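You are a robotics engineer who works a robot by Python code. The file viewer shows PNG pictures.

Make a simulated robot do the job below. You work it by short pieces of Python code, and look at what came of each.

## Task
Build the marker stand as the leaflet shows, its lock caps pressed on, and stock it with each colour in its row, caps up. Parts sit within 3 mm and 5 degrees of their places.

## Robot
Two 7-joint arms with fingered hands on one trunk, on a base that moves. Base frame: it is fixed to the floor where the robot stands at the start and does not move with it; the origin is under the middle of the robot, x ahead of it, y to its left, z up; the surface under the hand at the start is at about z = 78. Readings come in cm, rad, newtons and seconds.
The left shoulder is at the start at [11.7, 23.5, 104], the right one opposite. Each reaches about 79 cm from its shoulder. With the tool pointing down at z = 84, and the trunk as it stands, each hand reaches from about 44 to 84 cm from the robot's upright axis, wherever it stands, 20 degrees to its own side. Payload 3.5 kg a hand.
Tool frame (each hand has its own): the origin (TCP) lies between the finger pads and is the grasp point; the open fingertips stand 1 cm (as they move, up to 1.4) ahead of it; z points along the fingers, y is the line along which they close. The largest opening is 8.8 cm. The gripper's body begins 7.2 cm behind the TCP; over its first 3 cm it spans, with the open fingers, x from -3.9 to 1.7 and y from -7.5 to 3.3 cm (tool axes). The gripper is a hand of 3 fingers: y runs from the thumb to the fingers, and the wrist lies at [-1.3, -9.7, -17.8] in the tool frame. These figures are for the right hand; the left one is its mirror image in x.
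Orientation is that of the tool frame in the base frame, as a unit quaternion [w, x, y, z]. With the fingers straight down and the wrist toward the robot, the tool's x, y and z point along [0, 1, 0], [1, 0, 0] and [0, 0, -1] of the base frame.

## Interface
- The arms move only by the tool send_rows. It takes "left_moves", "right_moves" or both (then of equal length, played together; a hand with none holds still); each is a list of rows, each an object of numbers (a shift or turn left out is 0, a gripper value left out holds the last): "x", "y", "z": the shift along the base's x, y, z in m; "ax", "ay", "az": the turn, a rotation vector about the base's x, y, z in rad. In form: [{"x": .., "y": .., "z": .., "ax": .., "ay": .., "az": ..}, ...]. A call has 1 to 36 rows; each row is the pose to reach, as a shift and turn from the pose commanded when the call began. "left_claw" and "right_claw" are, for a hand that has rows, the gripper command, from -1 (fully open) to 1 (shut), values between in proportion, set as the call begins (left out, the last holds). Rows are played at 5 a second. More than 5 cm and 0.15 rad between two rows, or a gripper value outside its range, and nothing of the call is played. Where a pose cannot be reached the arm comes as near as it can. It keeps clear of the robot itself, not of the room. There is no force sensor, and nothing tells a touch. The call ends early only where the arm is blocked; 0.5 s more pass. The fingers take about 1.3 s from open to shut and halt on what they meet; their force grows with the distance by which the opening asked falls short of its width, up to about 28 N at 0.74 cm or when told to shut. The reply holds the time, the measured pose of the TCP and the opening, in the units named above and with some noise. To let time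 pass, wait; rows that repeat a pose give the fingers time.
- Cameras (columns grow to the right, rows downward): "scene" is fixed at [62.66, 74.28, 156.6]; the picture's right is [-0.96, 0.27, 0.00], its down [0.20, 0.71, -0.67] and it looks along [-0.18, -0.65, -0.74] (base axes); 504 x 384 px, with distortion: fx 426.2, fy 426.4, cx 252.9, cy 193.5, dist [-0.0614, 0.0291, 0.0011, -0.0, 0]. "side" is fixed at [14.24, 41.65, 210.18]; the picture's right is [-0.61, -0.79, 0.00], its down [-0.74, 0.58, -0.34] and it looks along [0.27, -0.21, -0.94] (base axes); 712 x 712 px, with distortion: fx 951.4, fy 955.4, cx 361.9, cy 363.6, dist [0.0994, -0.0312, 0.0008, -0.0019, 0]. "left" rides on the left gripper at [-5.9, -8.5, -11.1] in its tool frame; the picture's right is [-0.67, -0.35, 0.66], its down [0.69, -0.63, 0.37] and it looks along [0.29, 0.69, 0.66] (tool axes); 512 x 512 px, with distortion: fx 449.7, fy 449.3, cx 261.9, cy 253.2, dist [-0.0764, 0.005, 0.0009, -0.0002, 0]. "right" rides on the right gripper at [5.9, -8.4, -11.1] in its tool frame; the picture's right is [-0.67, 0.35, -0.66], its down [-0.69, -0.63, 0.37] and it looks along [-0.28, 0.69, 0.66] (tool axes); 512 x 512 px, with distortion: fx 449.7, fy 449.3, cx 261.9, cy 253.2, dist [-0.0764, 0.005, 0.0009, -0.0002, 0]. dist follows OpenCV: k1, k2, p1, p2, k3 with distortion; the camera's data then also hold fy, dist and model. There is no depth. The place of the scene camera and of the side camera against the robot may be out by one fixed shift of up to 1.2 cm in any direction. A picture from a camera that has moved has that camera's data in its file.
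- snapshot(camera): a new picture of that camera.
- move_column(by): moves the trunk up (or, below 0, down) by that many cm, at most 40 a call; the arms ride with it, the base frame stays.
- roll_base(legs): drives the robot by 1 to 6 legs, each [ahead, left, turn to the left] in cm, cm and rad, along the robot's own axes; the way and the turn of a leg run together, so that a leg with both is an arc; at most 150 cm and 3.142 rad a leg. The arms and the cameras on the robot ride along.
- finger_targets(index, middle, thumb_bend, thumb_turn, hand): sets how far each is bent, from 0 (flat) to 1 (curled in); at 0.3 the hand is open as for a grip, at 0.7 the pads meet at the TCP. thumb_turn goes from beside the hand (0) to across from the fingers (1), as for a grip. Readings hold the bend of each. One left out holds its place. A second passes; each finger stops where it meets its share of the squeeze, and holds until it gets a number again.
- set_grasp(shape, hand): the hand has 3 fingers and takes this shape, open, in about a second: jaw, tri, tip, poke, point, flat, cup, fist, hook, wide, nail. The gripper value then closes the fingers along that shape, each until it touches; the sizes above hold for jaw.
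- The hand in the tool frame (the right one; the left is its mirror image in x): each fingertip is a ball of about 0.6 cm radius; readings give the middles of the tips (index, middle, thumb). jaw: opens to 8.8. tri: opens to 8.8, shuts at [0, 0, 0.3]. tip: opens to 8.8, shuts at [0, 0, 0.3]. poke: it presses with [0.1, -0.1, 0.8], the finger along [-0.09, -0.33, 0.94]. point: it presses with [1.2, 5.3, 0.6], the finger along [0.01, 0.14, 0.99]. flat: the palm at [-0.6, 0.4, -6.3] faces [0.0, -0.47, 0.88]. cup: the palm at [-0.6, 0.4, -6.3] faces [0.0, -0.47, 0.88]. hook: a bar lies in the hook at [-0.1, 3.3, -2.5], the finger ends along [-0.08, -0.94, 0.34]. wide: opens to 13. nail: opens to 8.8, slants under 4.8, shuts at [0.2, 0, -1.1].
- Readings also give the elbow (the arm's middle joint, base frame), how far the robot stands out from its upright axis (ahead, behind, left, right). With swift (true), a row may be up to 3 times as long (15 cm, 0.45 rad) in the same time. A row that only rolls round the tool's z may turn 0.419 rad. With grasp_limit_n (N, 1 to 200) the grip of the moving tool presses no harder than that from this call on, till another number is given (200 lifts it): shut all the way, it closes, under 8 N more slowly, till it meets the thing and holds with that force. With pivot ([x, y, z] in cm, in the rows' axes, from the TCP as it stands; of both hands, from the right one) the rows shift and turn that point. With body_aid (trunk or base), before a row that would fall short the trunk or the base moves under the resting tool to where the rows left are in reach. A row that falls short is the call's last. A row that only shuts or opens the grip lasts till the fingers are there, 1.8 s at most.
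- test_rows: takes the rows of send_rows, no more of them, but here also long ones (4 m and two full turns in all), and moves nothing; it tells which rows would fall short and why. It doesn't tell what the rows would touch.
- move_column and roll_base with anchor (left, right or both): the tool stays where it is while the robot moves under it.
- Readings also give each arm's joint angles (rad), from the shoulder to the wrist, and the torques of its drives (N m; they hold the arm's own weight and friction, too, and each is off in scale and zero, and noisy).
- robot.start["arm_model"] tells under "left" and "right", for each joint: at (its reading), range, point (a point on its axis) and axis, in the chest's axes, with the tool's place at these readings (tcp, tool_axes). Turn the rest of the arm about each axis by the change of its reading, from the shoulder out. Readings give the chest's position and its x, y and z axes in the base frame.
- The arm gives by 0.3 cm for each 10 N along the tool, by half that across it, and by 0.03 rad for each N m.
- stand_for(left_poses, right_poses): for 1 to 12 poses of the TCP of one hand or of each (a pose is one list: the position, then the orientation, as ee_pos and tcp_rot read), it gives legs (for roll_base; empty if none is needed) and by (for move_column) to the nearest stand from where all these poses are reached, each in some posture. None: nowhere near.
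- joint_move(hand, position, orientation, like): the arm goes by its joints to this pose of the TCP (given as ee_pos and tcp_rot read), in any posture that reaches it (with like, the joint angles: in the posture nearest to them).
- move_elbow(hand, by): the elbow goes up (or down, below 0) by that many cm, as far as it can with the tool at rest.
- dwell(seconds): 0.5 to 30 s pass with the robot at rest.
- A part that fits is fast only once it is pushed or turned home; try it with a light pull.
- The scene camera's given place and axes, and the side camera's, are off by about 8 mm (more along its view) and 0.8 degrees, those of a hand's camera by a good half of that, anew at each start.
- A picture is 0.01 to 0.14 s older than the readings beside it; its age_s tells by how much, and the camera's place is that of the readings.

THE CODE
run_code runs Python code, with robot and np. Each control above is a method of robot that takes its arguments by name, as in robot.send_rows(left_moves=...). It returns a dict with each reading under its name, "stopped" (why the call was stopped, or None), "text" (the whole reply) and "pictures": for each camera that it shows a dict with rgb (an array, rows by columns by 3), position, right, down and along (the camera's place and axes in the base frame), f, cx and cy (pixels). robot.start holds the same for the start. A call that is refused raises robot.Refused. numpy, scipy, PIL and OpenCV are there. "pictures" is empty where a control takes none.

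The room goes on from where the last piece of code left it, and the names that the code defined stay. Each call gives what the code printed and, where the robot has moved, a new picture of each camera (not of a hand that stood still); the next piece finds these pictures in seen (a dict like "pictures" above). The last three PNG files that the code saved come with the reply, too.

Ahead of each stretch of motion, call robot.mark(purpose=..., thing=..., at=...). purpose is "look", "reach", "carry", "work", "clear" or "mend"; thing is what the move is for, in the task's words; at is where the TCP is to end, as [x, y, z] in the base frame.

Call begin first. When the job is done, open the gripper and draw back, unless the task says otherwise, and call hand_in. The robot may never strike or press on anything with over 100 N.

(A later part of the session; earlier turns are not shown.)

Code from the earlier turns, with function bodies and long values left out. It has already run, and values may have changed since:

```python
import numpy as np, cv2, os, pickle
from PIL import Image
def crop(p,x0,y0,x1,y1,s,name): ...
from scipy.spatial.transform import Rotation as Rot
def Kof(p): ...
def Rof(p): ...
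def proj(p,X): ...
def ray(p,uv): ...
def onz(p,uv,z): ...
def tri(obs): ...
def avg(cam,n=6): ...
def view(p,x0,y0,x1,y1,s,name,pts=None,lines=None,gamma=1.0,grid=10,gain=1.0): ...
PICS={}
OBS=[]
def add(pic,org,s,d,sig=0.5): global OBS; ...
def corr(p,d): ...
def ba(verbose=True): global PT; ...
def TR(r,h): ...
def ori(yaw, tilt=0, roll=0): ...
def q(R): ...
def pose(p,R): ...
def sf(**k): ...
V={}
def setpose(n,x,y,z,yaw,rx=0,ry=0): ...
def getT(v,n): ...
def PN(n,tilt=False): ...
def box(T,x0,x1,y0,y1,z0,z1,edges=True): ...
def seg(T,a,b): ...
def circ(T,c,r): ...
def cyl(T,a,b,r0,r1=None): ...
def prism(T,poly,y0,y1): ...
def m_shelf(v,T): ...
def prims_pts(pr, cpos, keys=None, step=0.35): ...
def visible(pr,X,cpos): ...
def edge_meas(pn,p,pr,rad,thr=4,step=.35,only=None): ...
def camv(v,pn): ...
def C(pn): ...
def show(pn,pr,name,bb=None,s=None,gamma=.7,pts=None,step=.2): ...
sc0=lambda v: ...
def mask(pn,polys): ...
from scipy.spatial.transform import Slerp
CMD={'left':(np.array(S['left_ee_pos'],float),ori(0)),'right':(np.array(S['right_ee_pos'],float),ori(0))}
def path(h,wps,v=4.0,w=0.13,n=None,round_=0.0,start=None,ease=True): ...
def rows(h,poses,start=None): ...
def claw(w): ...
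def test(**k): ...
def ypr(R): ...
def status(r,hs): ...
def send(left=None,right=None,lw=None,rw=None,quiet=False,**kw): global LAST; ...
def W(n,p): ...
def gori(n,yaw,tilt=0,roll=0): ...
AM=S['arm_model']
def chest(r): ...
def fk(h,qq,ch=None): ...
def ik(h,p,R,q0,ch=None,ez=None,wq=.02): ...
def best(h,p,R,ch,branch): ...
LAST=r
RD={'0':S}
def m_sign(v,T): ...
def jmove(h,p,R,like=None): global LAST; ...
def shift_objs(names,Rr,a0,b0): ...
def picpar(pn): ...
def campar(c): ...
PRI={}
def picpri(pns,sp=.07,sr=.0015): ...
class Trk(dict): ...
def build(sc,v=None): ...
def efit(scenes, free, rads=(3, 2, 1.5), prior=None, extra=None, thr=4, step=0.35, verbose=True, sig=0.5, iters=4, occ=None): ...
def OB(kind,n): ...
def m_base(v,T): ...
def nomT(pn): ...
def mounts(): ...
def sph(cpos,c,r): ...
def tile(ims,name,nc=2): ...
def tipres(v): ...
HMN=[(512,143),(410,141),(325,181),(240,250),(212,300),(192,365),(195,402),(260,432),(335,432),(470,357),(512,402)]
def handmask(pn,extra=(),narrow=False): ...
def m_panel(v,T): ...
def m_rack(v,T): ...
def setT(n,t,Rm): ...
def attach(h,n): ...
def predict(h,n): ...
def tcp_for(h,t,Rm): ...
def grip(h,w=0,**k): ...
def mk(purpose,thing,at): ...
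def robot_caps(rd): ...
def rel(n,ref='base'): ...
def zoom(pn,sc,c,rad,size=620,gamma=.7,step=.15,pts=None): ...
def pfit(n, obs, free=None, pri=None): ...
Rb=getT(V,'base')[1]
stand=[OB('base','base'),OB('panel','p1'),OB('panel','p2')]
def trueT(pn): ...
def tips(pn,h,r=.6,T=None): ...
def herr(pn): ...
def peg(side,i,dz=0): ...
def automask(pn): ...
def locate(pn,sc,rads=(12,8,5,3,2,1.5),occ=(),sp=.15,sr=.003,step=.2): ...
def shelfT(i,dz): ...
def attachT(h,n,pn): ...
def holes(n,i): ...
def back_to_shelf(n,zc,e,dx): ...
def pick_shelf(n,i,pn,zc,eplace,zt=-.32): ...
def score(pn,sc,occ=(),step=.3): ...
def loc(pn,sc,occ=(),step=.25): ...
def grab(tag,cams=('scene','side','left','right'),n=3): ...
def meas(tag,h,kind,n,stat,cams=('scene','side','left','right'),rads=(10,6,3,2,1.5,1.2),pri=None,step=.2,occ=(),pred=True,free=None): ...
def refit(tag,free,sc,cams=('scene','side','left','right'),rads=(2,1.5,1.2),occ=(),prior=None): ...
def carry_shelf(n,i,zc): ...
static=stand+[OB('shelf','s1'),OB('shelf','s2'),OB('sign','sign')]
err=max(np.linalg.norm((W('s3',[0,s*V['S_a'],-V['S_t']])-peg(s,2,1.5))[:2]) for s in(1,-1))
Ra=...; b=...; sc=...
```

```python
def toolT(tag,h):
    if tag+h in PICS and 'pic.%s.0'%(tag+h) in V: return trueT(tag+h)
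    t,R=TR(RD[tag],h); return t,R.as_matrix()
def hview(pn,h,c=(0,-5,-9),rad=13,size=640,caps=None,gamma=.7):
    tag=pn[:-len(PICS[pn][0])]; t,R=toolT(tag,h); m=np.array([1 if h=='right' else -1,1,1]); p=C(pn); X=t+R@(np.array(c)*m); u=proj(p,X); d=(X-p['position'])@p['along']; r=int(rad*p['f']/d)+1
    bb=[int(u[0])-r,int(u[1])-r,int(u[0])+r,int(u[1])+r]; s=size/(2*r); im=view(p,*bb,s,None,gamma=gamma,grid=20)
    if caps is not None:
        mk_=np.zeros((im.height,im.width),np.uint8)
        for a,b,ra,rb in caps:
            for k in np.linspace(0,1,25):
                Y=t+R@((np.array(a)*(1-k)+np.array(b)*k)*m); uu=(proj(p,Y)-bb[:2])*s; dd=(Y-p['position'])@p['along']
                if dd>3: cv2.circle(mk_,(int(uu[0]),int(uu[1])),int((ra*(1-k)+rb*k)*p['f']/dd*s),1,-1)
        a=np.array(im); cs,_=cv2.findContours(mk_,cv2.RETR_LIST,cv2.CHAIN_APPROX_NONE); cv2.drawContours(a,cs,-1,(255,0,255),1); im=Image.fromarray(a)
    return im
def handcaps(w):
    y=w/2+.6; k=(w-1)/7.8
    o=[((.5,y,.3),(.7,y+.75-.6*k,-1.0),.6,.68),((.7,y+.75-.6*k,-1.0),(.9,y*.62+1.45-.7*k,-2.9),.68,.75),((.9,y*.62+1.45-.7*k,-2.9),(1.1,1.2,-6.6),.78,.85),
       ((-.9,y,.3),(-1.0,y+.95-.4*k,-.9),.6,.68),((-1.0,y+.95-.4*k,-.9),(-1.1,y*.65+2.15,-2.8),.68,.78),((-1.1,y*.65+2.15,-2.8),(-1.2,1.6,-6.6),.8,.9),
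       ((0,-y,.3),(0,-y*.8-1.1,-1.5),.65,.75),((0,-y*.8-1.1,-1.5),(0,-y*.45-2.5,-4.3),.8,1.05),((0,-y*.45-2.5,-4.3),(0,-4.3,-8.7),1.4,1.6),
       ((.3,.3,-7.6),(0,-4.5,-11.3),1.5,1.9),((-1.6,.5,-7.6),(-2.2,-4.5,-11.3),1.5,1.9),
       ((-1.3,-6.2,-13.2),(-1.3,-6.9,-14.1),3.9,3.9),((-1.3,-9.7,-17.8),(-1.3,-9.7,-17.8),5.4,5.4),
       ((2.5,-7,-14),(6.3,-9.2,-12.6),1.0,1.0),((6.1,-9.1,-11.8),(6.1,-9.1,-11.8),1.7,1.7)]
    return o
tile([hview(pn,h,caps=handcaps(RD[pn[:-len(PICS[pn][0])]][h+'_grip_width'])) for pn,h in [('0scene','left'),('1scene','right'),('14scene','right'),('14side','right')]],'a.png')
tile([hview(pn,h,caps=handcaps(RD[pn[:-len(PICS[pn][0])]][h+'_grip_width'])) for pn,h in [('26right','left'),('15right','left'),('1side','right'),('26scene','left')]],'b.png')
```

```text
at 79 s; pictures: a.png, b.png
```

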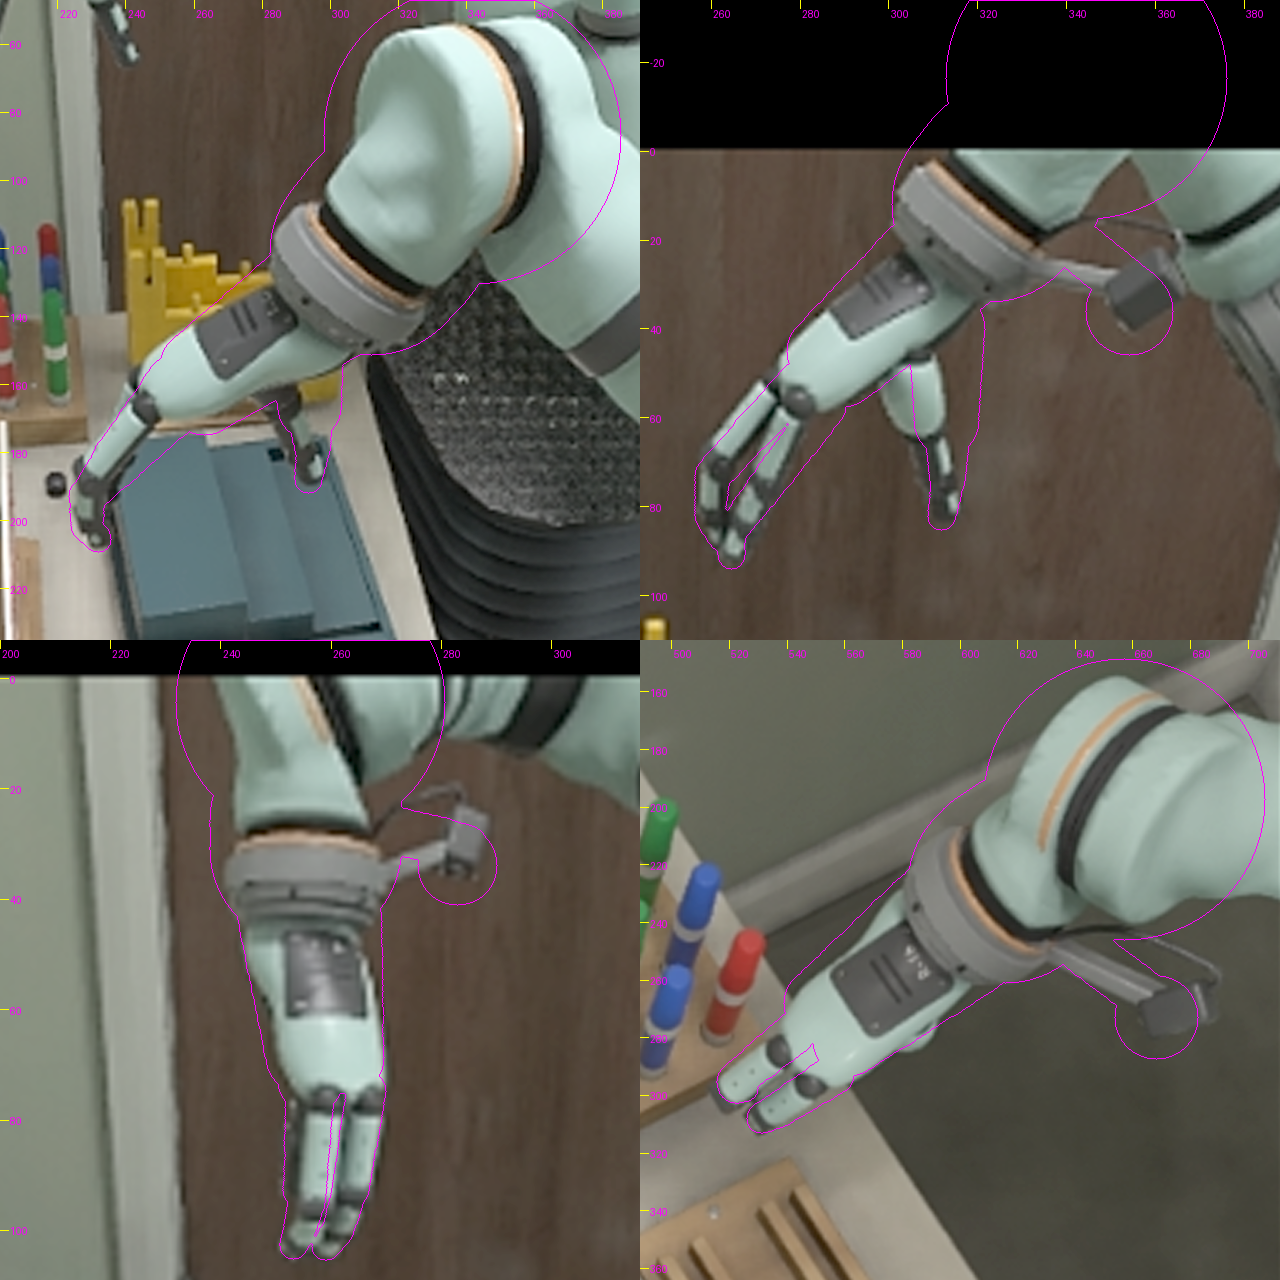

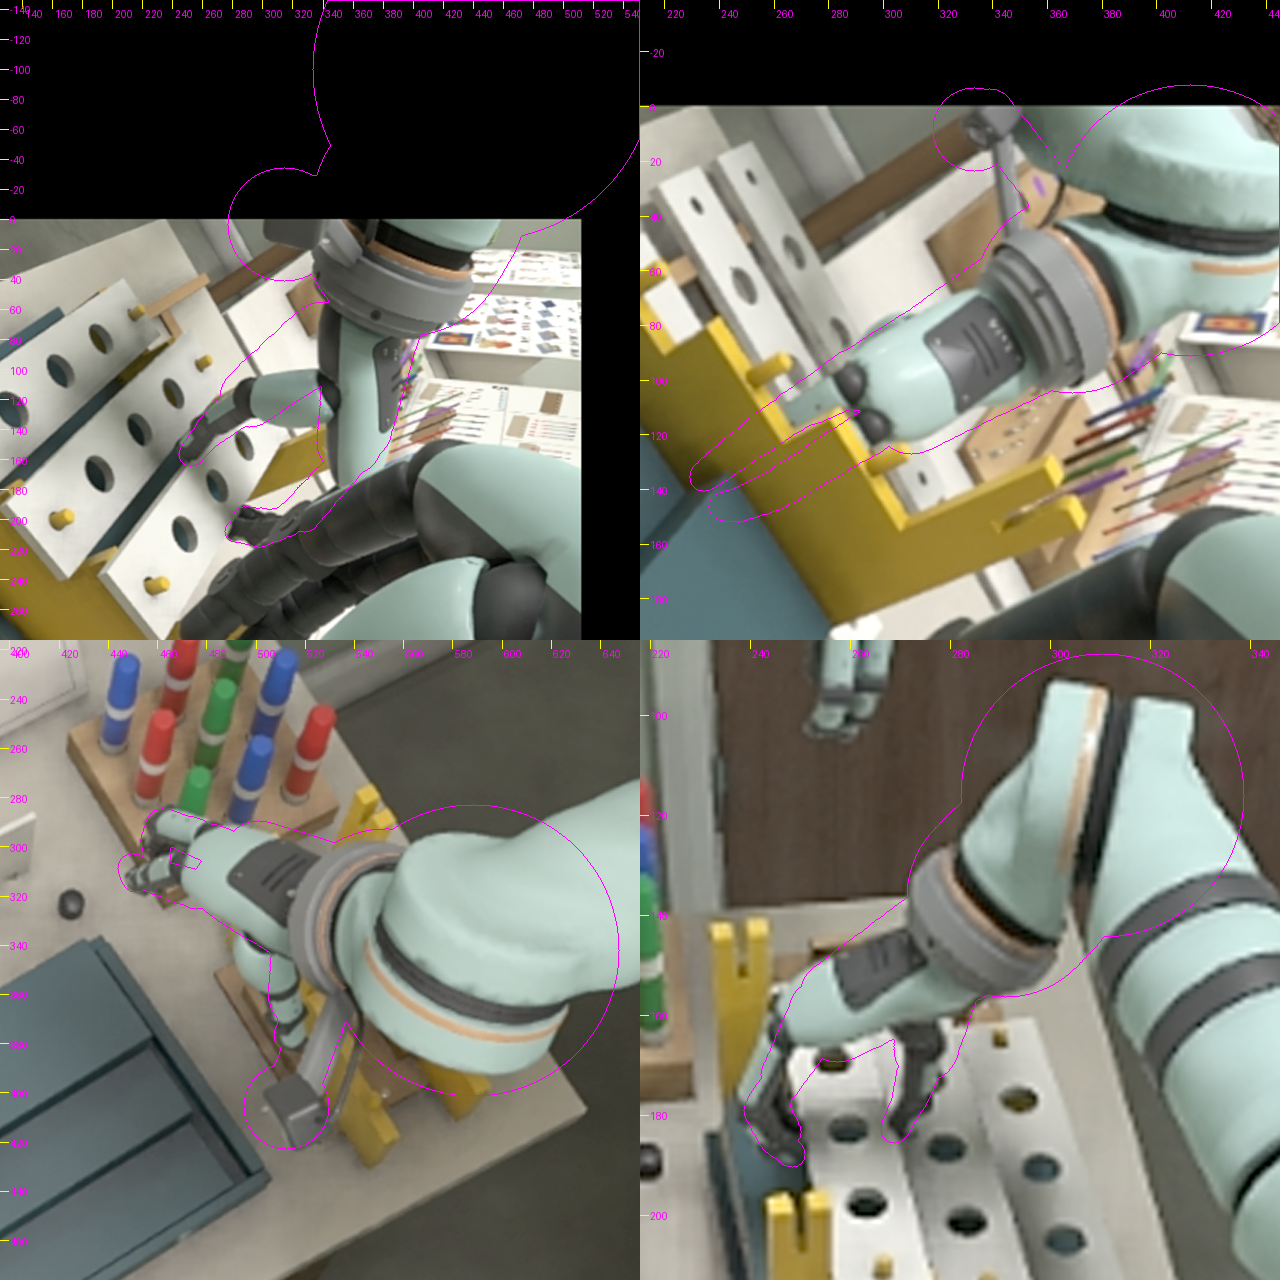

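```python
def handcaps(w):
    y=w/2+.6; k=(w-1)/7.8
    return [((.5,y,.3),(.7,y+.85-.6*k,-1.0),.6,.68),((.7,y+.85-.6*k,-1.0),(.9,y*.62+1.7-.9*k,-2.9),.68,.75),((.9,y*.62+1.7-.9*k,-2.9),(1.1,1.2,-6.6),.78,.85),
       ((-.9,y,.3),(-1.0,y+1.1-.5*k,-.9),.6,.68),((-1.0,y+1.1-.5*k,-.9),(-1.1,y*.6+2.5,-2.8),.68,.8),((-1.1,y*.6+2.5,-2.8),(-1.2,1.6,-6.6),.8,.9),
       ((0,-y,.3),(0,-y*.8-1.1,-1.3),.65,.75),((0,-y*.8-1.1,-1.3),(0,-y*.45-2.0,-3.8),.8,1.0),((0,-y*.45-2.0,-3.8),(0,-2.8,-7.8),1.25,1.45),
       ((.5,.4,-7.6),(0,-4.2,-11.0),1.4,1.8),((-1.2,.6,-7.6),(-2.1,-4.2,-11.0),1.4,1.8),
       ((-1.3,-6.0,-12.9),(-1.3,-6.9,-14.1),3.7,3.7),((-1.3,-9.7,-17.8),(-1.3,-9.7,-17.8),5.0,5.0),
       ((2.0,-7.3,-13.8),(6.3,-9.2,-12.4),.8,.8),((6.2,-9.0,-11.7),(6.5,-9.9,-12.6),1.35,1.35),((6.7,-10.5,-13.3),(2,-9,-15.5),.6,.6)]
def spheres(h,w):
    m=np.array([1 if h=='right' else -1,1,1]); c=[];r=[];ix=[]
    for i,(a,b,ra,rb) in enumerate(handcaps(w)):
        n=max(2,int(np.linalg.norm(np.subtract(a,b))/(.6*ra))+1)
        for k in np.linspace(0,1,n): c.append((np.array(a)*(1-k)+np.array(b)*k)*m); r.append(ra*(1-k)+rb*k); ix.append(i)
    return np.array(c),np.array(r),np.array(ix)
I3=(np.zeros(3),np.eye(3))
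def rz(a): return Rot.from_euler('z',a,degrees=True).as_matrix()
MK={'m%d%d'%(i,j):tri([(C(o[0]),o[2]) for o in OBS if o[1]=='m%d%d'%(i,j)])[0] for i in range(3) for j in range(3) if sum(o[1]=='m%d%d'%(i,j) for o in OBS)>1}
MK['m02']=2*MK['m01']-MK['m00']; MK['m12']=2*MK['m11']-MK['m10']; print(MK)
def leaf(bl,w):
    Rl=rz(-9.8)@Rot.from_euler('y',-60,degrees=True).as_matrix(); return box((np.array(bl,float),Rl),-.3,29.7,-w,0,-.5,.05,False)
def obstacles(sign=True,markers=None,extra=()):
    o=[(n,a) for n,f in [('base',OB('base','base')),('p1',OB('panel','p1')),('p2',OB('panel','p2'))]+[(s,OB('shelf',s)) for s in('s1','s2','s3')]+([('sign',OB('sign','sign'))] if sign else []) for a in f(V) if a[0]=='box']
    for k in (MK if markers is None else markers): o.append((k,cyl(I3,MK[k]-[0,0,10],MK[k]-[0,0,.5],.85)))
    o+=[('block',box((MK['m11']*[1,1,0],rz(-10)),-5.95,5.95,-5.95,5.95,78,81.1,False)),('leaflet',leaf([66.85,32.33,78.9],41.5)),('nleaflet',leaf([76.6,89.6,78.9],41.5)),
        ('refills',box((np.array([56,48.7,0]),rz(-10)),0,12,-.2,30,78,83,False)),('refills',box((np.array([56,48.7,0]),rz(-10)),5.5,11,1.5,30,78,90.3,False)),('wall',box((np.array([87.5,30,0]),rz(-10)),0,10,-80,80,0,200,False))]
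    return o+list(extra)
def dist(a,X):
    t,R=a[1]; Y=(X-t)@R
    if a[0]=='box': d=np.maximum(a[2]-Y,Y-a[3]); return np.linalg.norm(np.maximum(d,0),axis=1)+np.minimum(d.max(1),0)
    ab=a[3]-a[2]; s=np.clip((Y-a[2])@ab/(ab@ab),0,1); return np.linalg.norm(Y-a[2]-s[:,None]*ab,axis=1)-a[4]
def clear(h,p,R,w,obs,elbow=None,skip_tips=False):
    c,r,ix=spheres(h,w); X=p+R.apply(c)
    if elbow is not None:
        wr=X[ix==12][0]; s=np.linspace(.1,1,10)[:,None]; X=np.vstack([X,wr+(elbow-wr)*s]); r=np.r_[r,np.linspace(4.4,5.6,10)]; ix=np.r_[ix,[99]*10]
    if skip_tips: k=~np.isin(ix,[0,3,6]); X,r,ix=X[k],r[k],ix[k]
    best=(99,None,None)
    for n,a in obs:
        d=dist(a,X)-r; i=d.argmin()
        if d[i]<best[0]: best=(round(float(d[i]),2),n,int(ix[i]))
    return best
CAP={k:tri([(C(o[0]),o[2]) for o in OBS if o[1]==k])[0] for k in ['cap%d'%i for i in range(1,7)]}
obs=obstacles()
for h,k,yaws in [('left','cap5',range(-140,-60,10)),('right','cap5',range(0,130,10)),('right','cap6',range(-40,100,15)),('left','cap1',range(-60,10,10)),('left','cap2',range(-70,10,10)),('left','cap3',range(-70,10,10)),('left','cap4',range(-70,10,10))]:
    print(h,k); p_=np.r_[CAP[k][:2],79.35]
    for yaw in yaws:
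        res_=sorted([(clear(h,p_,ori(yaw,tl,rl),2.6,obs),tl,rl) for tl in(-8,0,8) for rl in(-20,-10,0,10,20)],key=lambda a:-a[0][0])
        print('  ',yaw,clear(h,p_,ori(yaw),2.6,obs),res_[0],res_[1])
```

```text
{'m00': array([55.778, -6.868, 91.126]), 'm01': array([ 55.08 , -10.794,  91.168]), 'm10': array([51.902, -6.226, 91.084]), 'm11': array([ 51.18 , -10.078,  91.164]), 'm20': array([47.927, -5.448, 91.252]), 'm21': array([47.22 , -9.348, 91.231]), 'm22': array([ 46.578, -13.431,  91.1  ]), 'm02': array([ 54.382, -14.719,  91.211]), 'm12': array([ 50.459, -13.931,  91.244])}
left cap5
   -140 (-0.17, 'sign', 8) ((0.48, 'sign', 8), 0, 10) ((0.33, 'sign', 8), 8, 0)
   -130 (0.23, 'sign', 8) ((0.64, 'sign', 10), -8, 10) ((0.59, 'p2', 2), 0, 10)
   -120 (0.4, 'sign', 10) ((0.8, 'p2', 2), -8, 10) ((0.65, 'p2', 9), 0, 10)
   -110 (0.46, 'sign', 10) ((0.46, 'sign', 10), 0, 0) ((0.09, 'block', 4), 8, 0)
   -100 (0.29, 's3', 14) ((0.29, 's3', 14), 0, 0) ((0.2, 'block', 4), 8, 0)
   -90 (0.03, 's3', 14) ((0.43, 'block', 4), 8, 0) ((0.03, 's3', 14), 0, 0)
   -80 (0.02, 's3', 14) ((0.69, 'sign', 10), 8, 0) ((0.02, 's3', 14), 0, 0)
   -70 (0.01, 's3', 14) ((0.21, 'p2', 11), 8, 0) ((0.01, 's3', 14), 0, 0)
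right cap5
   0 (-0.79, 'p2', 11) ((-0.2, 'sign', 2), 0, 10) ((-0.34, 's3', 14), -8, 10)
   10 (0.01, 's3', 14) ((0.01, 's3', 14), 0, 0) ((-0.04, 's3', 14), -8, 0)
   20 (-0.42, 'sign', 4) ((-0.29, 'sign', 4), -8, 0) ((-0.42, 'sign', 4), 0, 0)
   30 (-0.96, 'sign', 5) ((-0.6, 's2', 14), -8, -10) ((-0.86, 'sign', 4), -8, 0)
   40 (-1.66, 'm20', 11) ((-0.25, 'sign', 4), -8, -10) ((-0.53, 'sign', 4), 0, -10)
   50 (-2.47, 'm20', 11) ((-0.26, 'sign', 4), 8, -10) ((-0.56, 'm20', 11), 0, -10)
   60 (-2.89, 'm20', 11) ((-0.33, 'm20', 11), 8, -10) ((-0.62, 'p2', 9), -8, -20)
   70 (-2.61, 'm20', 11) ((-0.69, 'm20', 11), 0, -20) ((-0.79, 'm20', 11), 8, -10)
   80 (-1.84, 'm20', 11) ((-0.5, 'm20', 11), 8, 0) ((-0.81, 'p2', 9), 8, -20)
   90 (-2.3, 'm10', 11) ((-0.5, 'm10', 11), 8, 0) ((-0.86, 'sign', 10), 8, 10)
   100 (-2.18, 'm10', 11) ((-0.33, 'm10', 11), 8, 0) ((-0.62, 'sign', 10), 8, 10)
   110 (-1.86, 'm21', 14) ((-0.01, 'm21', 14), 8, 0) ((-0.46, 'm20', 11), 8, -10)
   120 (-0.66, 'm10', 11) ((-0.16, 'm21', 14), 8, 0) ((-0.2, 'sign', 10), 8, 10)
right cap6
   -40 (-0.35, 'm01', 11) ((1.87, 'leaflet', 9), 8, -10) ((1.7, 'm01', 11), 8, 0)
   -25 (-0.4, 'm02', 11) ((1.9, 'm01', 11), 8, -10) ((1.35, 'm02', 11), 8, 0)
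   -10 (-1.12, 'm00', 14) ((1.88, 'm01', 14), 8, 20) ((1.51, 'm01', 14), 8, 10)
   5 (-1.18, 'm01', 14) ((1.69, 'm02', 14), 8, 20) ((0.89, 'm01', 14), 8, 10)
   20 (0.1, 'm02', 14) ((1.83, 'm02', 14), 8, 20) ((0.78, 'm02', 14), 8, 10)
   35 (-0.8, 'm02', 14) ((3.1, 'm02', 14), -8, 20) ((2.99, 'm02', 14), 8, 20)
   50 (1.43, 'm02', 14) ((4.52, 'leaflet', 2), -8, 20) ((4.49, 'leaflet', 2), 0, 20)
   65 (3.1, 'leaflet', 2) ((4.03, 'leaflet', 2), -8, 20) ((3.88, 'leaflet', 2), 0, 20)
   80 (2.91, 'leaflet', 2) ((3.41, 'leaflet', 2), -8, 10) ((3.22, 'leaflet', 2), -8, 0)
   95 (2.65, 'leaflet', 4) ((2.99, 'leaflet', 2), 0, 10) ((2.82, 'leaflet', 4), -8, 0)
left cap1
   -60 (0.68, 'nleaflet', 12) ((3.2, 'leaflet', 11), 0, 10) ((2.56, 'leaflet', 9), -8, 20)
   -50 (2.06, 'nleaflet', 12) ((3.21, 'leaflet', 9), -8, 10) ((2.58, 'wall', 4), 8, 0)
   -40 (2.64, 'wall', 4) ((3.01, 'wall', 4), -8, 0) ((2.64, 'wall', 4), 0, 0)
   -30 (2.06, 'leaflet', 14) ((2.69, 'leaflet', 14), -8, 0) ((2.17, 'nleaflet', 12), 0, -10)
   -20 (1.51, 'leaflet', 14) ((2.44, 'leaflet', 14), -8, -10) ((1.88, 'leaflet', 11), -8, 0)
   -10 (0.5, 'leaflet', 11) ((2.38, 'leaflet', 14), -8, -20) ((1.9, 'leaflet', 14), -8, -10)
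   0 (-0.56, 'leaflet', 11) ((1.8, 'leaflet', 14), -8, -20) ((1.15, 'leaflet', 14), -8, -10)
left cap2
   -70 (1.03, 'leaflet', 2) ((1.54, 'leaflet', 2), 0, -10) ((1.3, 'leaflet', 2), 8, -10)
   -60 (1.23, 'leaflet', 2) ((1.86, 'leaflet', 2), 0, -10) ((1.64, 'leaflet', 2), 8, -10)
   -50 (1.44, 'leaflet', 2) ((2.0, 'leaflet', 2), 8, -10) ((1.82, 'refills', 12), 0, -10)
   -40 (1.63, 'leaflet', 2) ((2.51, 'refills', 12), 8, -20) ((2.37, 'leaflet', 2), 8, -10)
   -30 (1.83, 'leaflet', 2) ((2.74, 'leaflet', 2), 8, -10) ((2.59, 'refills', 12), 0, -10)
   -20 (2.01, 'leaflet', 2) ((3.11, 'leaflet', 2), 8, -10) ((3.08, 'leaflet', 2), 0, -10)
   -10 (2.2, 'leaflet', 2) ((3.47, 'leaflet', 2), 8, -10) ((3.34, 'leaflet', 2), 0, -10)
   0 (2.36, 'leaflet', 9) ((3.16, 'leaflet', 7), 8, -10) ((3.15, 'leaflet', 6), 8, -20)
left cap3
   -70 (1.05, 'leaflet', 4) ((1.61, 'leaflet', 4), -8, 20) ((1.2, 'leaflet', 4), 8, -20)
   -60 (1.5, 'leaflet', 0) ((1.66, 'leaflet', 0), -8, 10) ((1.57, 'leaflet', 0), -8, 20)
   -50 (1.58, 'leaflet', 0) ((1.66, 'leaflet', 0), -8, 10) ((1.58, 'leaflet', 0), 0, 0)
   -40 (1.79, 'leaflet', 1) ((1.95, 'leaflet', 0), -8, 0) ((1.82, 'leaflet', 2), 8, -10)
   -30 (2.03, 'leaflet', 2) ((2.32, 'leaflet', 0), 0, -10) ((2.23, 'leaflet', 0), -8, 0)
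   -20 (2.35, 'leaflet', 2) ((2.78, 'leaflet', 0), -8, -10) ((2.74, 'leaflet', 0), 0, -10)
   -10 (2.76, 'leaflet', 2) ((3.19, 'leaflet', 0), -8, -10) ((3.19, 'leaflet', 0), 0, -10)
   0 (3.22, 'leaflet', 2) ((3.58, 'leaflet', 0), -8, -10) ((3.58, 'leaflet', 0), 0, -10)
left cap4
   -70 (2.41, 'leaflet', 3) ((2.75, 'leaflet', 3), -8, 20) ((2.7, 'leaflet', 3), -8, 10)
   -60 (2.14, 'leaflet', 3) ((2.58, 'leaflet', 3), -8, 20) ((2.51, 'leaflet', 3), -8, 10)
   -50 (1.93, 'leaflet', 3) ((2.47, 'leaflet', 3), -8, 20) ((2.37, 'leaflet', 3), -8, 10)
   -40 (1.81, 'leaflet', 3) ((2.4, 'leaflet', 3), -8, 20) ((2.28, 'leaflet', 3), -8, 10)
   -30 (1.76, 'leaflet', 3) ((2.36, 'leaflet', 3), -8, 20) ((2.23, 'leaflet', 3), -8, 10)
   -20 (1.79, 'leaflet', 3) ((2.35, 'leaflet', 3), -8, 20) ((2.24, 'leaflet', 3), -8, 10)
   -10 (1.93, 'leaflet', 3) ((2.33, 'leaflet', 3), -8, 10) ((2.31, 'leaflet', 0), -8, 20)
   0 (2.11, 'leaflet', 0) ((2.44, 'leaflet', 0), -8, -10) ((2.39, 'leaflet', 3), -8, -20)
at 79 s; pictures: none, as the robot has not moved
```

```python
def visible(pr,X,cpos):
    ok=np.ones(len(X),bool)
    for a in pr:
        if a[0]=='box':
            t,R=a[1]; o=(cpos-t)@R; d=(X-t)@R-o; d[np.abs(d)<1e-9]=1e-9
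            t0=(a[2]+.01-o)/d; t1=(a[3]-.01-o)/d
            tn=np.minimum(t0,t1).max(1); tf=np.maximum(t0,t1).min(1)
            ok&=~((tn<tf)&(tn<1)&(tf>0))
        elif a[0]=='cyl':   # along local z
            t,R=a[1]; o=(cpos-t)@R-a[2]; d=(X-t)@R-a[2]-o; r=min(a[4],a[5])-.02; H=a[3][2]-a[2][2]; d[np.abs(d)<1e-9]=1e-9
            A=(d[:,:2]**2).sum(1); B=d[:,:2]@o[:2]; D=B*B-A*(o[:2]@o[:2]-r*r); s=np.sqrt(np.maximum(D,0))
            z0=(.01-o[2])/d[:,2]; z1=(H-.01-o[2])/d[:,2]
            tn=np.maximum((-B-s)/A,np.minimum(z0,z1)); tf=np.minimum((-B+s)/A,np.maximum(z0,z1))
            ok&=~((D>0)&(tn<tf)&(tn<1)&(tf>0))
    return ok
def m_cap(v,T):  # origin: middle of the underside
    r,h=v['C_r'],v['C_h']
    return [cyl(T,[0,0,0],[0,0,h],r),circ(T,[0,0,0],r-.01),circ(T,[0,0,h],r-.02)]
V.update(C_r=.8,C_h=1.2)
for k in CAP: setpose(k,CAP[k][0],CAP[k][1],78.3,0)
for k in ('C_r','C_h'): PRI[k]=.2
pns=['11right','12right','14right','1right','2side','1scene','22right']
mask('11right',[HMN]);mask('12right',[HMN])
efit({pn:[OB('cap','cap5')] for pn in pns},['cap5.x','cap5.y','cap5.z','C_r','C_h'],rads=(5,3,2,1.5),step=.08)
tile([zoom(pn,[OB('cap','cap5')],W('cap5',[0,0,.6]),1.8,size=400,gamma=.5,step=.08) for pn in pns[:6]],'a.png',3)
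ZT=V['cap5.z']
for k in ('cap1','cap2','cap3','cap4','cap6'):
    V[k+'.z']=ZT; efit({pn:[OB('cap',k)] for pn in (['2side','1scene','0left','1left','22left'] if k!='cap6' else ['2side','0right'])},[k+'.x',k+'.y'],rads=(4,2,1.5),step=.08,occ={pn:[lambda v:[leaf([66.85,32.33,78.9],41.5)]] for pn in ['0left']})
for uv in [(633,407),(240,622)]: print(onz(C('22side'),uv,78.3))
```

```text
cap5.x 49.908±0.005; cap5.y 1.139±0.003; cap5.z 78.284±0.008; C_r 0.777±0.002; C_h 1.206±0.007
{'11right': (155, 0.13), '12right': (95, 0.16), '14right': (128, 0.09), '1right': (162, 0.13), '2side': (143, 0.11), '1scene': (168, 0.16), '22right': (128, 0.1)}
cap1.x 80.772±0.007; cap1.y 32.844±0.005
{'2side': (161, 0.27), '1scene': (160, 0.13), '0left': (85, 0.24), '1left': (163, 0.55)}
cap2.x 71.076±0.006; cap2.y 35.828±0.004
{'2side': (154, 0.15), '1scene': (154, 0.13), '0left': (166, 0.3), '1left': (163, 0.35)}
cap3.x 66.125±0.005; cap3.y 36.957±0.004
{'2side': (143, 0.12), '1scene': (146, 0.17), '0left': (164, 0.26), '1left': (164, 0.3)}
cap4.x 61.678±0.004; cap4.y 32.639±0.003
{'2side': (143, 0.17), '1scene': (152, 0.08), '0left': (161, 0.24), '1left': (164, 0.28), '22left': (157, 0.33)}
cap6.x 64.364±0.006; cap6.y -15.565±0.006
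{'2side': (168, 0.12), '0right': (166, 0.08)}
[ 21.804 -14.161  78.3  ]
[32.531 47.101 78.3  ]
at 79 s; pictures: a.png
```

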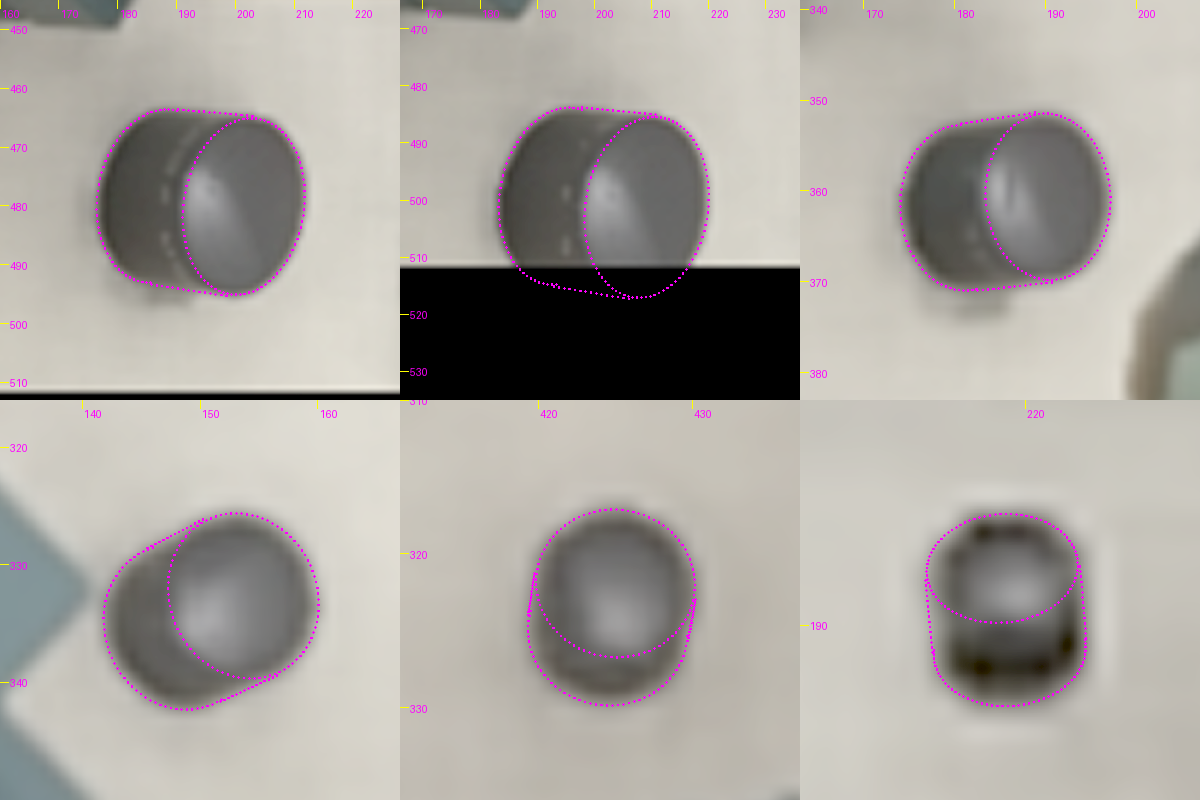

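```python
bx,by=-11.9,10.1
def ring(r,z,c=(bx,by)): a=np.linspace(0,2*np.pi,60); return np.c_[c[0]+r*np.cos(a),c[1]+r*np.sin(a),0*a+z]
def sq(a,b,z): return np.array([[bx+a,by+b,z],[bx+a,by-b,z],[bx-a,by-b,z],[bx-a,by+b,z],[bx+a,by+b,z]])
view(PICS['22side'][1],400,480,712,712,4,'a.png',gamma=.5,grid=20); view(PICS['22scene'][1],300,100,504,384,4.5,'b.png',gamma=.5,grid=20)
for nm,p_,R in [('c1',[80.77,32.84,79.35],ori(-40)),('c1t',[80.77,32.84,79.35],ori(-35,-6)),('c2',[71.08,35.83,79.35],ori(-25)),('c3',[66.1,36.96,79.35],ori(-25)),('c4',[61.7,32.6,79.35],ori(-25)),('c5',[49.9,1.1,79.35],ori(-118,0,8))]:
    print(nm); sf(left_poses=[pose(p_,R)]); test(left=[(np.array(p_),R)])
```

```text
c1
legs: [[30.0, 7.5, 0.0]]
by: 0.0
left hand would fall short: row 1 (row 1: the arm is stretched; short by 16.5 cm and 0.209 rad; no clear posture reaches the last pose from here; it does with the base 30.0 cm ahead and 0.0 to the left; with body_aid the robot looks for a place from which the rows are in reach)
left fingertips at the last pose, as now bent (base frame): [[82.1, 31.0, 79.3], [83.0, 32.0, 79.3], [78.7, 34.4, 79.3]]
c1t
legs: [[30.0, 7.5, 0.0]]
by: 0.0
left hand would fall short: row 1 (row 1: the arm is stretched; short by 14.9 cm and 0.157 rad; no clear posture reaches the last pose from here; it does with the base 20.0 cm ahead and 0.0 to the left; with body_aid the robot looks for a place from which the rows are in reach)
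left fingertips at the last pose, as now bent (base frame): [[82.2, 31.1, 79.5], [83.0, 32.2, 79.5], [78.6, 34.2, 79.0]]
c2
legs: [[15.0, 0.0, 0.0]]
by: -10.0
left hand would fall short: row 1 (row 1: the arm is stretched; short by 5.4 cm and 0.035 rad; the last pose is in reach with the trunk moved by -10.0 cm; with body_aid the robot looks for a place from which the rows are in reach)
left fingertips at the last pose, as now bent (base frame): [[72.8, 34.4, 79.3], [73.4, 35.6, 79.3], [68.6, 36.9, 79.3]]
c3
legs: [[7.5, 0.0, 0.0]]
by: -10.0
every row is in reach
left fingertips at the last pose, as now bent (base frame): [[67.8, 35.5, 79.3], [68.4, 36.8, 79.3], [63.7, 38.0, 79.3]]
c4
legs: [[7.5, 0.0, 0.0]]
by: 0.0
every row is in reach
left fingertips at the last pose, as now bent (base frame): [[63.4, 31.1, 79.3], [64.0, 32.4, 79.3], [59.3, 33.6, 79.3]]
c5
legs: [[7.5, 0.0, 0.0]]
by: -10.0
every row is in reach
left fingertips at the last pose, as now bent (base frame): [[48.4, -0.7, 79.2], [49.6, -1.3, 79.4], [51.1, 3.3, 79.3]]
at 79 s; pictures: scene, side, a.png, b.png
```

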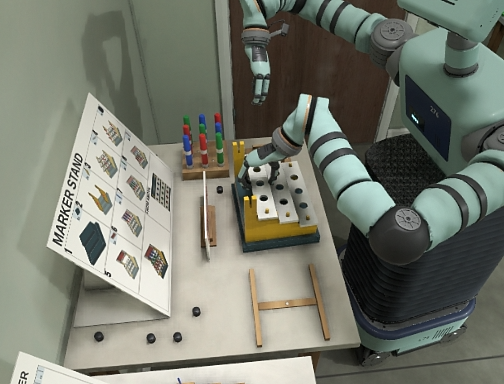

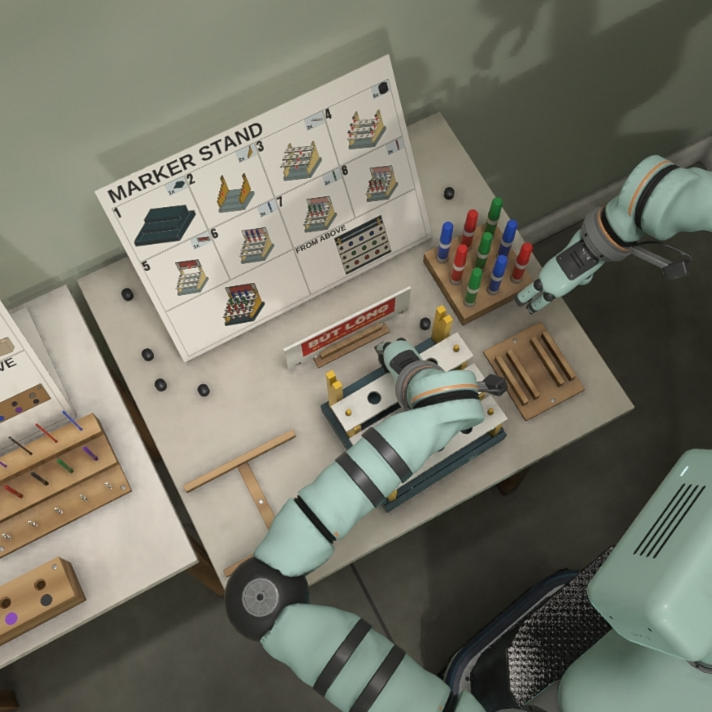

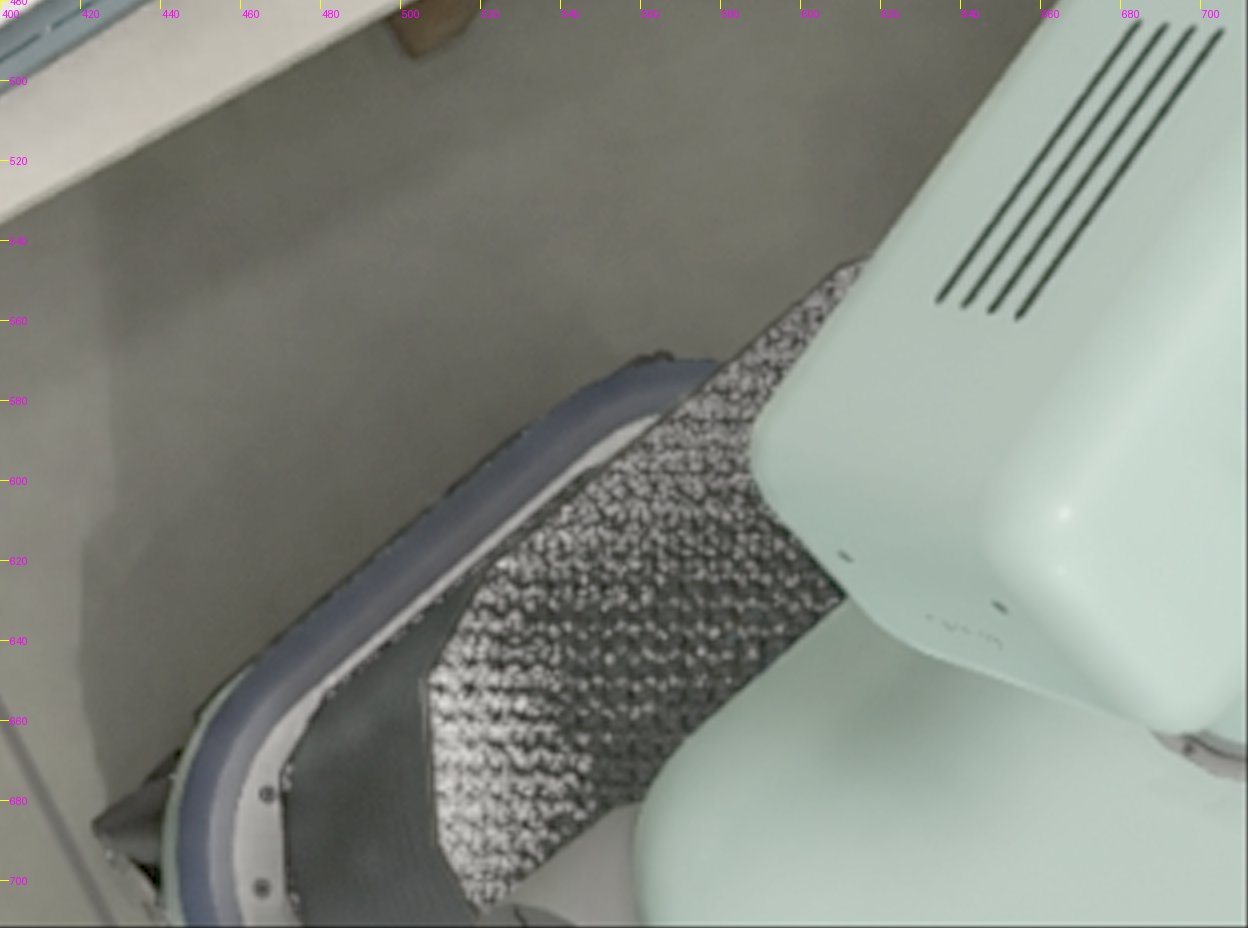

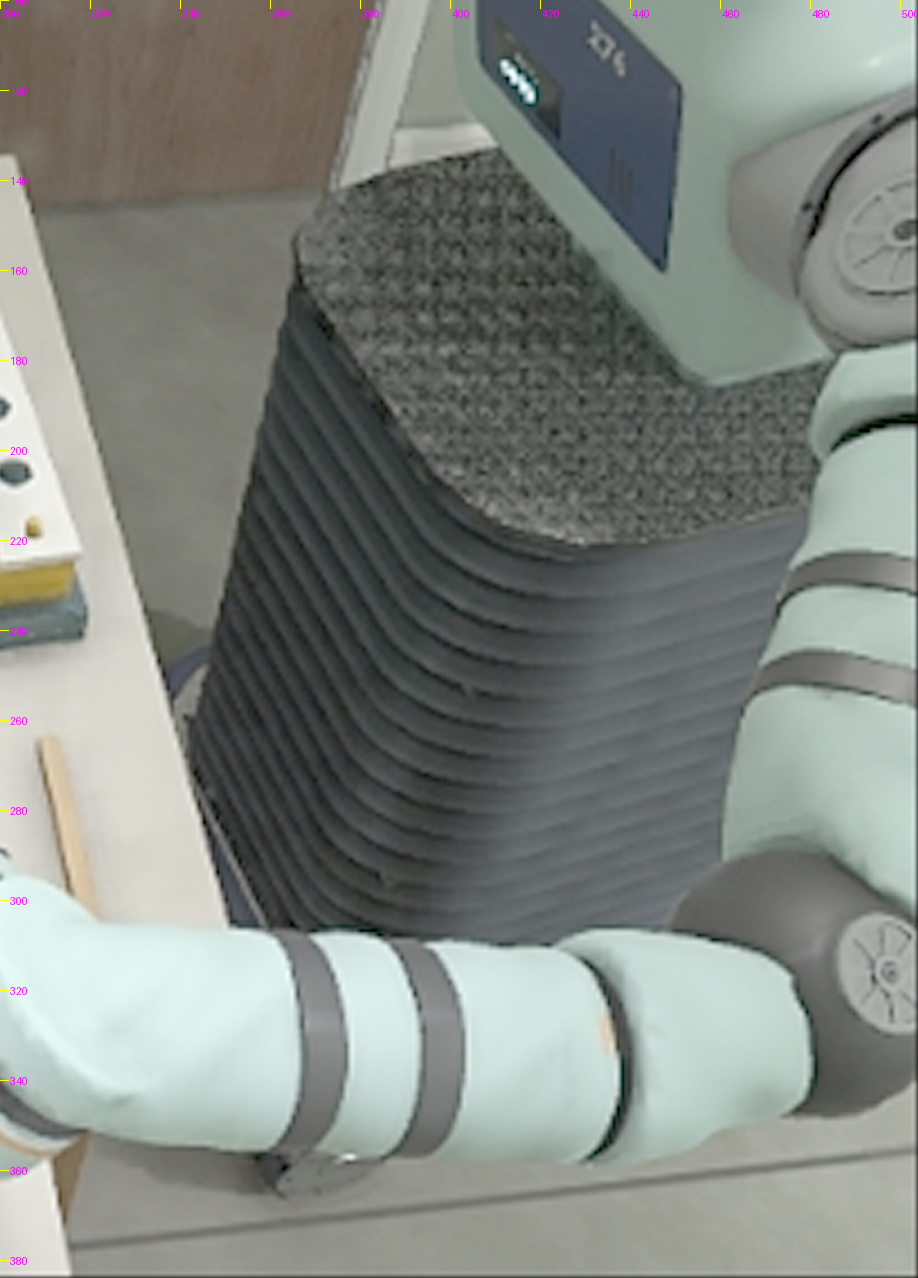

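```python
A_=np.array([(855,260),(660,415),(500,562),(430,680),(437,830),(478,910)])/4+[400,480]; B_=np.array([(490,148),(335,192),(297,240),(300,275),(430,470),(500,520),(600,545),(800,508)])/4.5+[300,100]
for z in (66,70,74,78): print(z,'\n',(onz(C('22side'),A_,z)[:,:2]-[bx,by]).T,'\n',(onz(C('22scene'),B_,z)[:,:2]-[bx,by]).T)
Wb=np.array([(720,360),(640,358),(540,415),(250,665),(175,780),(165,900)])/4+[400,480]
for z in (10,15,20): print(z,'\n',(onz(C('22side'),Wb,z)[:,:2]-[bx,by]).T)
print(onz(C('22side'),(504,494),0),onz(C('22side'),(276,617),0)); print(LAST['stands out'],LAST['trunk travel left (down, up)'],LAST['chest position'])
```

```text
66 
 [[ 20.81   21.106  20.857  19.4    15.537  12.731]
 [-12.388  -2.922   5.118   9.774  12.881  13.475]] 
 [[ -7.393   6.278  11.327  12.764  12.907  10.723   5.781  -8.1  ]
 [-29.499 -28.01  -23.951 -20.541  -1.664   3.266   6.766   7.64 ]]
70 
 [[ 20.953  21.241  20.999  19.583  15.828  13.101]
 [-11.173  -1.971   5.844  10.37   13.39   13.968]] 
 [[ -3.828   9.238  14.063  15.437  15.574  13.486   8.763  -4.504]
 [-25.327 -23.904 -20.024 -16.766   1.277   5.989   9.334  10.169]]
74 
 [[21.097 21.376 21.141 19.766 16.119 13.47 ]
 [-9.957 -1.02   6.57  10.966 13.9   14.46 ]] 
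 [[ -0.263  12.198  16.8    18.11   18.24   16.249  11.745  -0.908]
 [-21.155 -19.798 -16.098 -12.99    4.217   8.711  11.901  12.698]]
78 
 [[21.24  21.511 21.283 19.949 16.41  13.839]
 [-8.741 -0.068  7.297 11.562 14.409 14.953]] 
 [[  3.302  15.158  19.536  20.783  20.907  19.012  14.727   2.688]
 [-16.984 -15.692 -12.171  -9.214   7.158  11.433  14.469  15.227]]
10 
 [[ 19.35   21.915  22.941  22.864  21.087  17.236]
 [-20.505 -17.36  -11.437   8.017  14.395  18.28 ]]
15 
 [[ 19.515  22.016  23.017  22.941  21.208  17.454]
 [-19.209 -16.143 -10.368   8.597  14.814  18.602]]
20 
 [[ 19.681  22.117  23.092  23.018  21.33   17.673]
 [-17.912 -14.926  -9.3     9.176  15.233  18.924]]
[ 29.445 -11.031   0.   ] [39.695 44.133  0.   ]
[60.2, 24.6, 38.2, 54.6] [-12.5, 33.0] [-6.08, 10.13, 103.81]
at 79 s; pictures: none, as the robot has not moved
```

```python
def check(h,ps,w,obs,q0=None,show_=True):
    x=np.array(LAST[h+'_joint angles'] if q0 is None else q0); worst=(99,); wf=(99,); rg=np.array(AM[h]['range']); mm=9; me=0; prev=CMD[h]
    for i,(p_,R_) in enumerate(ps):
        x,e,pts=ik(h,p_,R_,x,wq=.05); me=max(me,e); mm=min(mm,np.minimum(x-rg[:,0],rg[:,1]-x).min())
        for s in (.5,1):
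            c=clear(h,prev[0]+(p_-prev[0])*s,R_,w,obs,elbow=pts[3]); 
            if c[0]<worst[0]: worst=c+(i,)
        prev=(p_,R_)
    if show_: print(h,'rows',len(ps),'min clearance',worst,'ik err %.2f margin %.2f'%(me,mm),'q',x,'elbow',pts[3])
    return worst[0]
def pad(a,b):
    n=max(len(a),len(b)); return a+[a[-1]]*(n-len(a)),b+[b[-1]]*(n-len(b))
CZ=.76
def capgrasp(h,k,R): return W(k,[0,0,CZ])-R.apply([.15 if h=='left' else -.15,.1,.3])
obs=obstacles()
mk('clear','third shelf',CMD['left'][0]+[0,0,3])
r=send(left=[CMD['left']]*2,lw=5.0,quiet=True)
RL=ori(-25); gL=capgrasp('left','cap4',RL)-[-.05,-.25,.25]; p0,Ra=CMD['left']
pl=path('left',[(p0+[0,0,2.5],Ra,1.5),(p0+[1,1,8],Ra,3.5),(np.array([54,28,97.5]),ori(-20),4),(gL+[-1,0,8],RL,4),(gL+[0,0,2.2],RL,2.5)],round_=.7)
RR=ori(70); gR=capgrasp('right','cap6',RR)-[.05,.15,0]
pr=path('right',[(np.array([60,-15,97]),ori(72),3),(gR+[0,0,10],RR,3),(gR+[0,0,2.2],RR,2.5)],round_=1.,n=len(pl))
check('left',pl[1:],3.5,obs); check('right',pr,3.,obs)
if 'every row' in test(left=pl,right=pr)['text']:
    mk('reach','two lock caps, one for each hand',gL)
    send(left=pl[:3],right=pr[:3],quiet=True) if False else None
    n0=3; r=send(left=pl[:n0],right=pr[:n0],quiet=True); r=send(left=pl[n0:],right=pr[n0:],lw=2.8,rw=2.7); grab('27')
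```

```text
left rows 14 min clearance (-0.12, 's3', 6, 0) ik err 0.00 margin 0.61 q [ 1.373  0.797 -0.736  1.023  1.536 -1.236  0.299] elbow [26.036 46.665 96.628]
right rows 15 min clearance (2.04, 'leaflet', 4, 11) ik err 3.15 margin 0.04 q [ 1.699  0.633 -1.455  0.196  2.819 -1.449 -1.02 ] elbow [ 29.511 -18.97  101.766]
right hand would fall short: row 9, 10, 11, 12, 13, 14, 15 (row 9: the arm is stretched; short by 2.4 cm and 0.017 rad; the last pose is in reach with the trunk moved by -10.0 cm; with body_aid the robot looks for a place from which the rows are in reach)
left fingertips at the last pose, as now bent (base frame): [[64.1, 31.0, 81.2], [64.7, 32.2, 81.2], [58.6, 34.1, 81.3]]
right fingertips at the last pose, as now bent (base frame): [[64.4, -13.5, 81.2], [65.7, -14.0, 81.2], [63.4, -17.8, 81.2]]
at 80 s; pictures: scene, left, side
```

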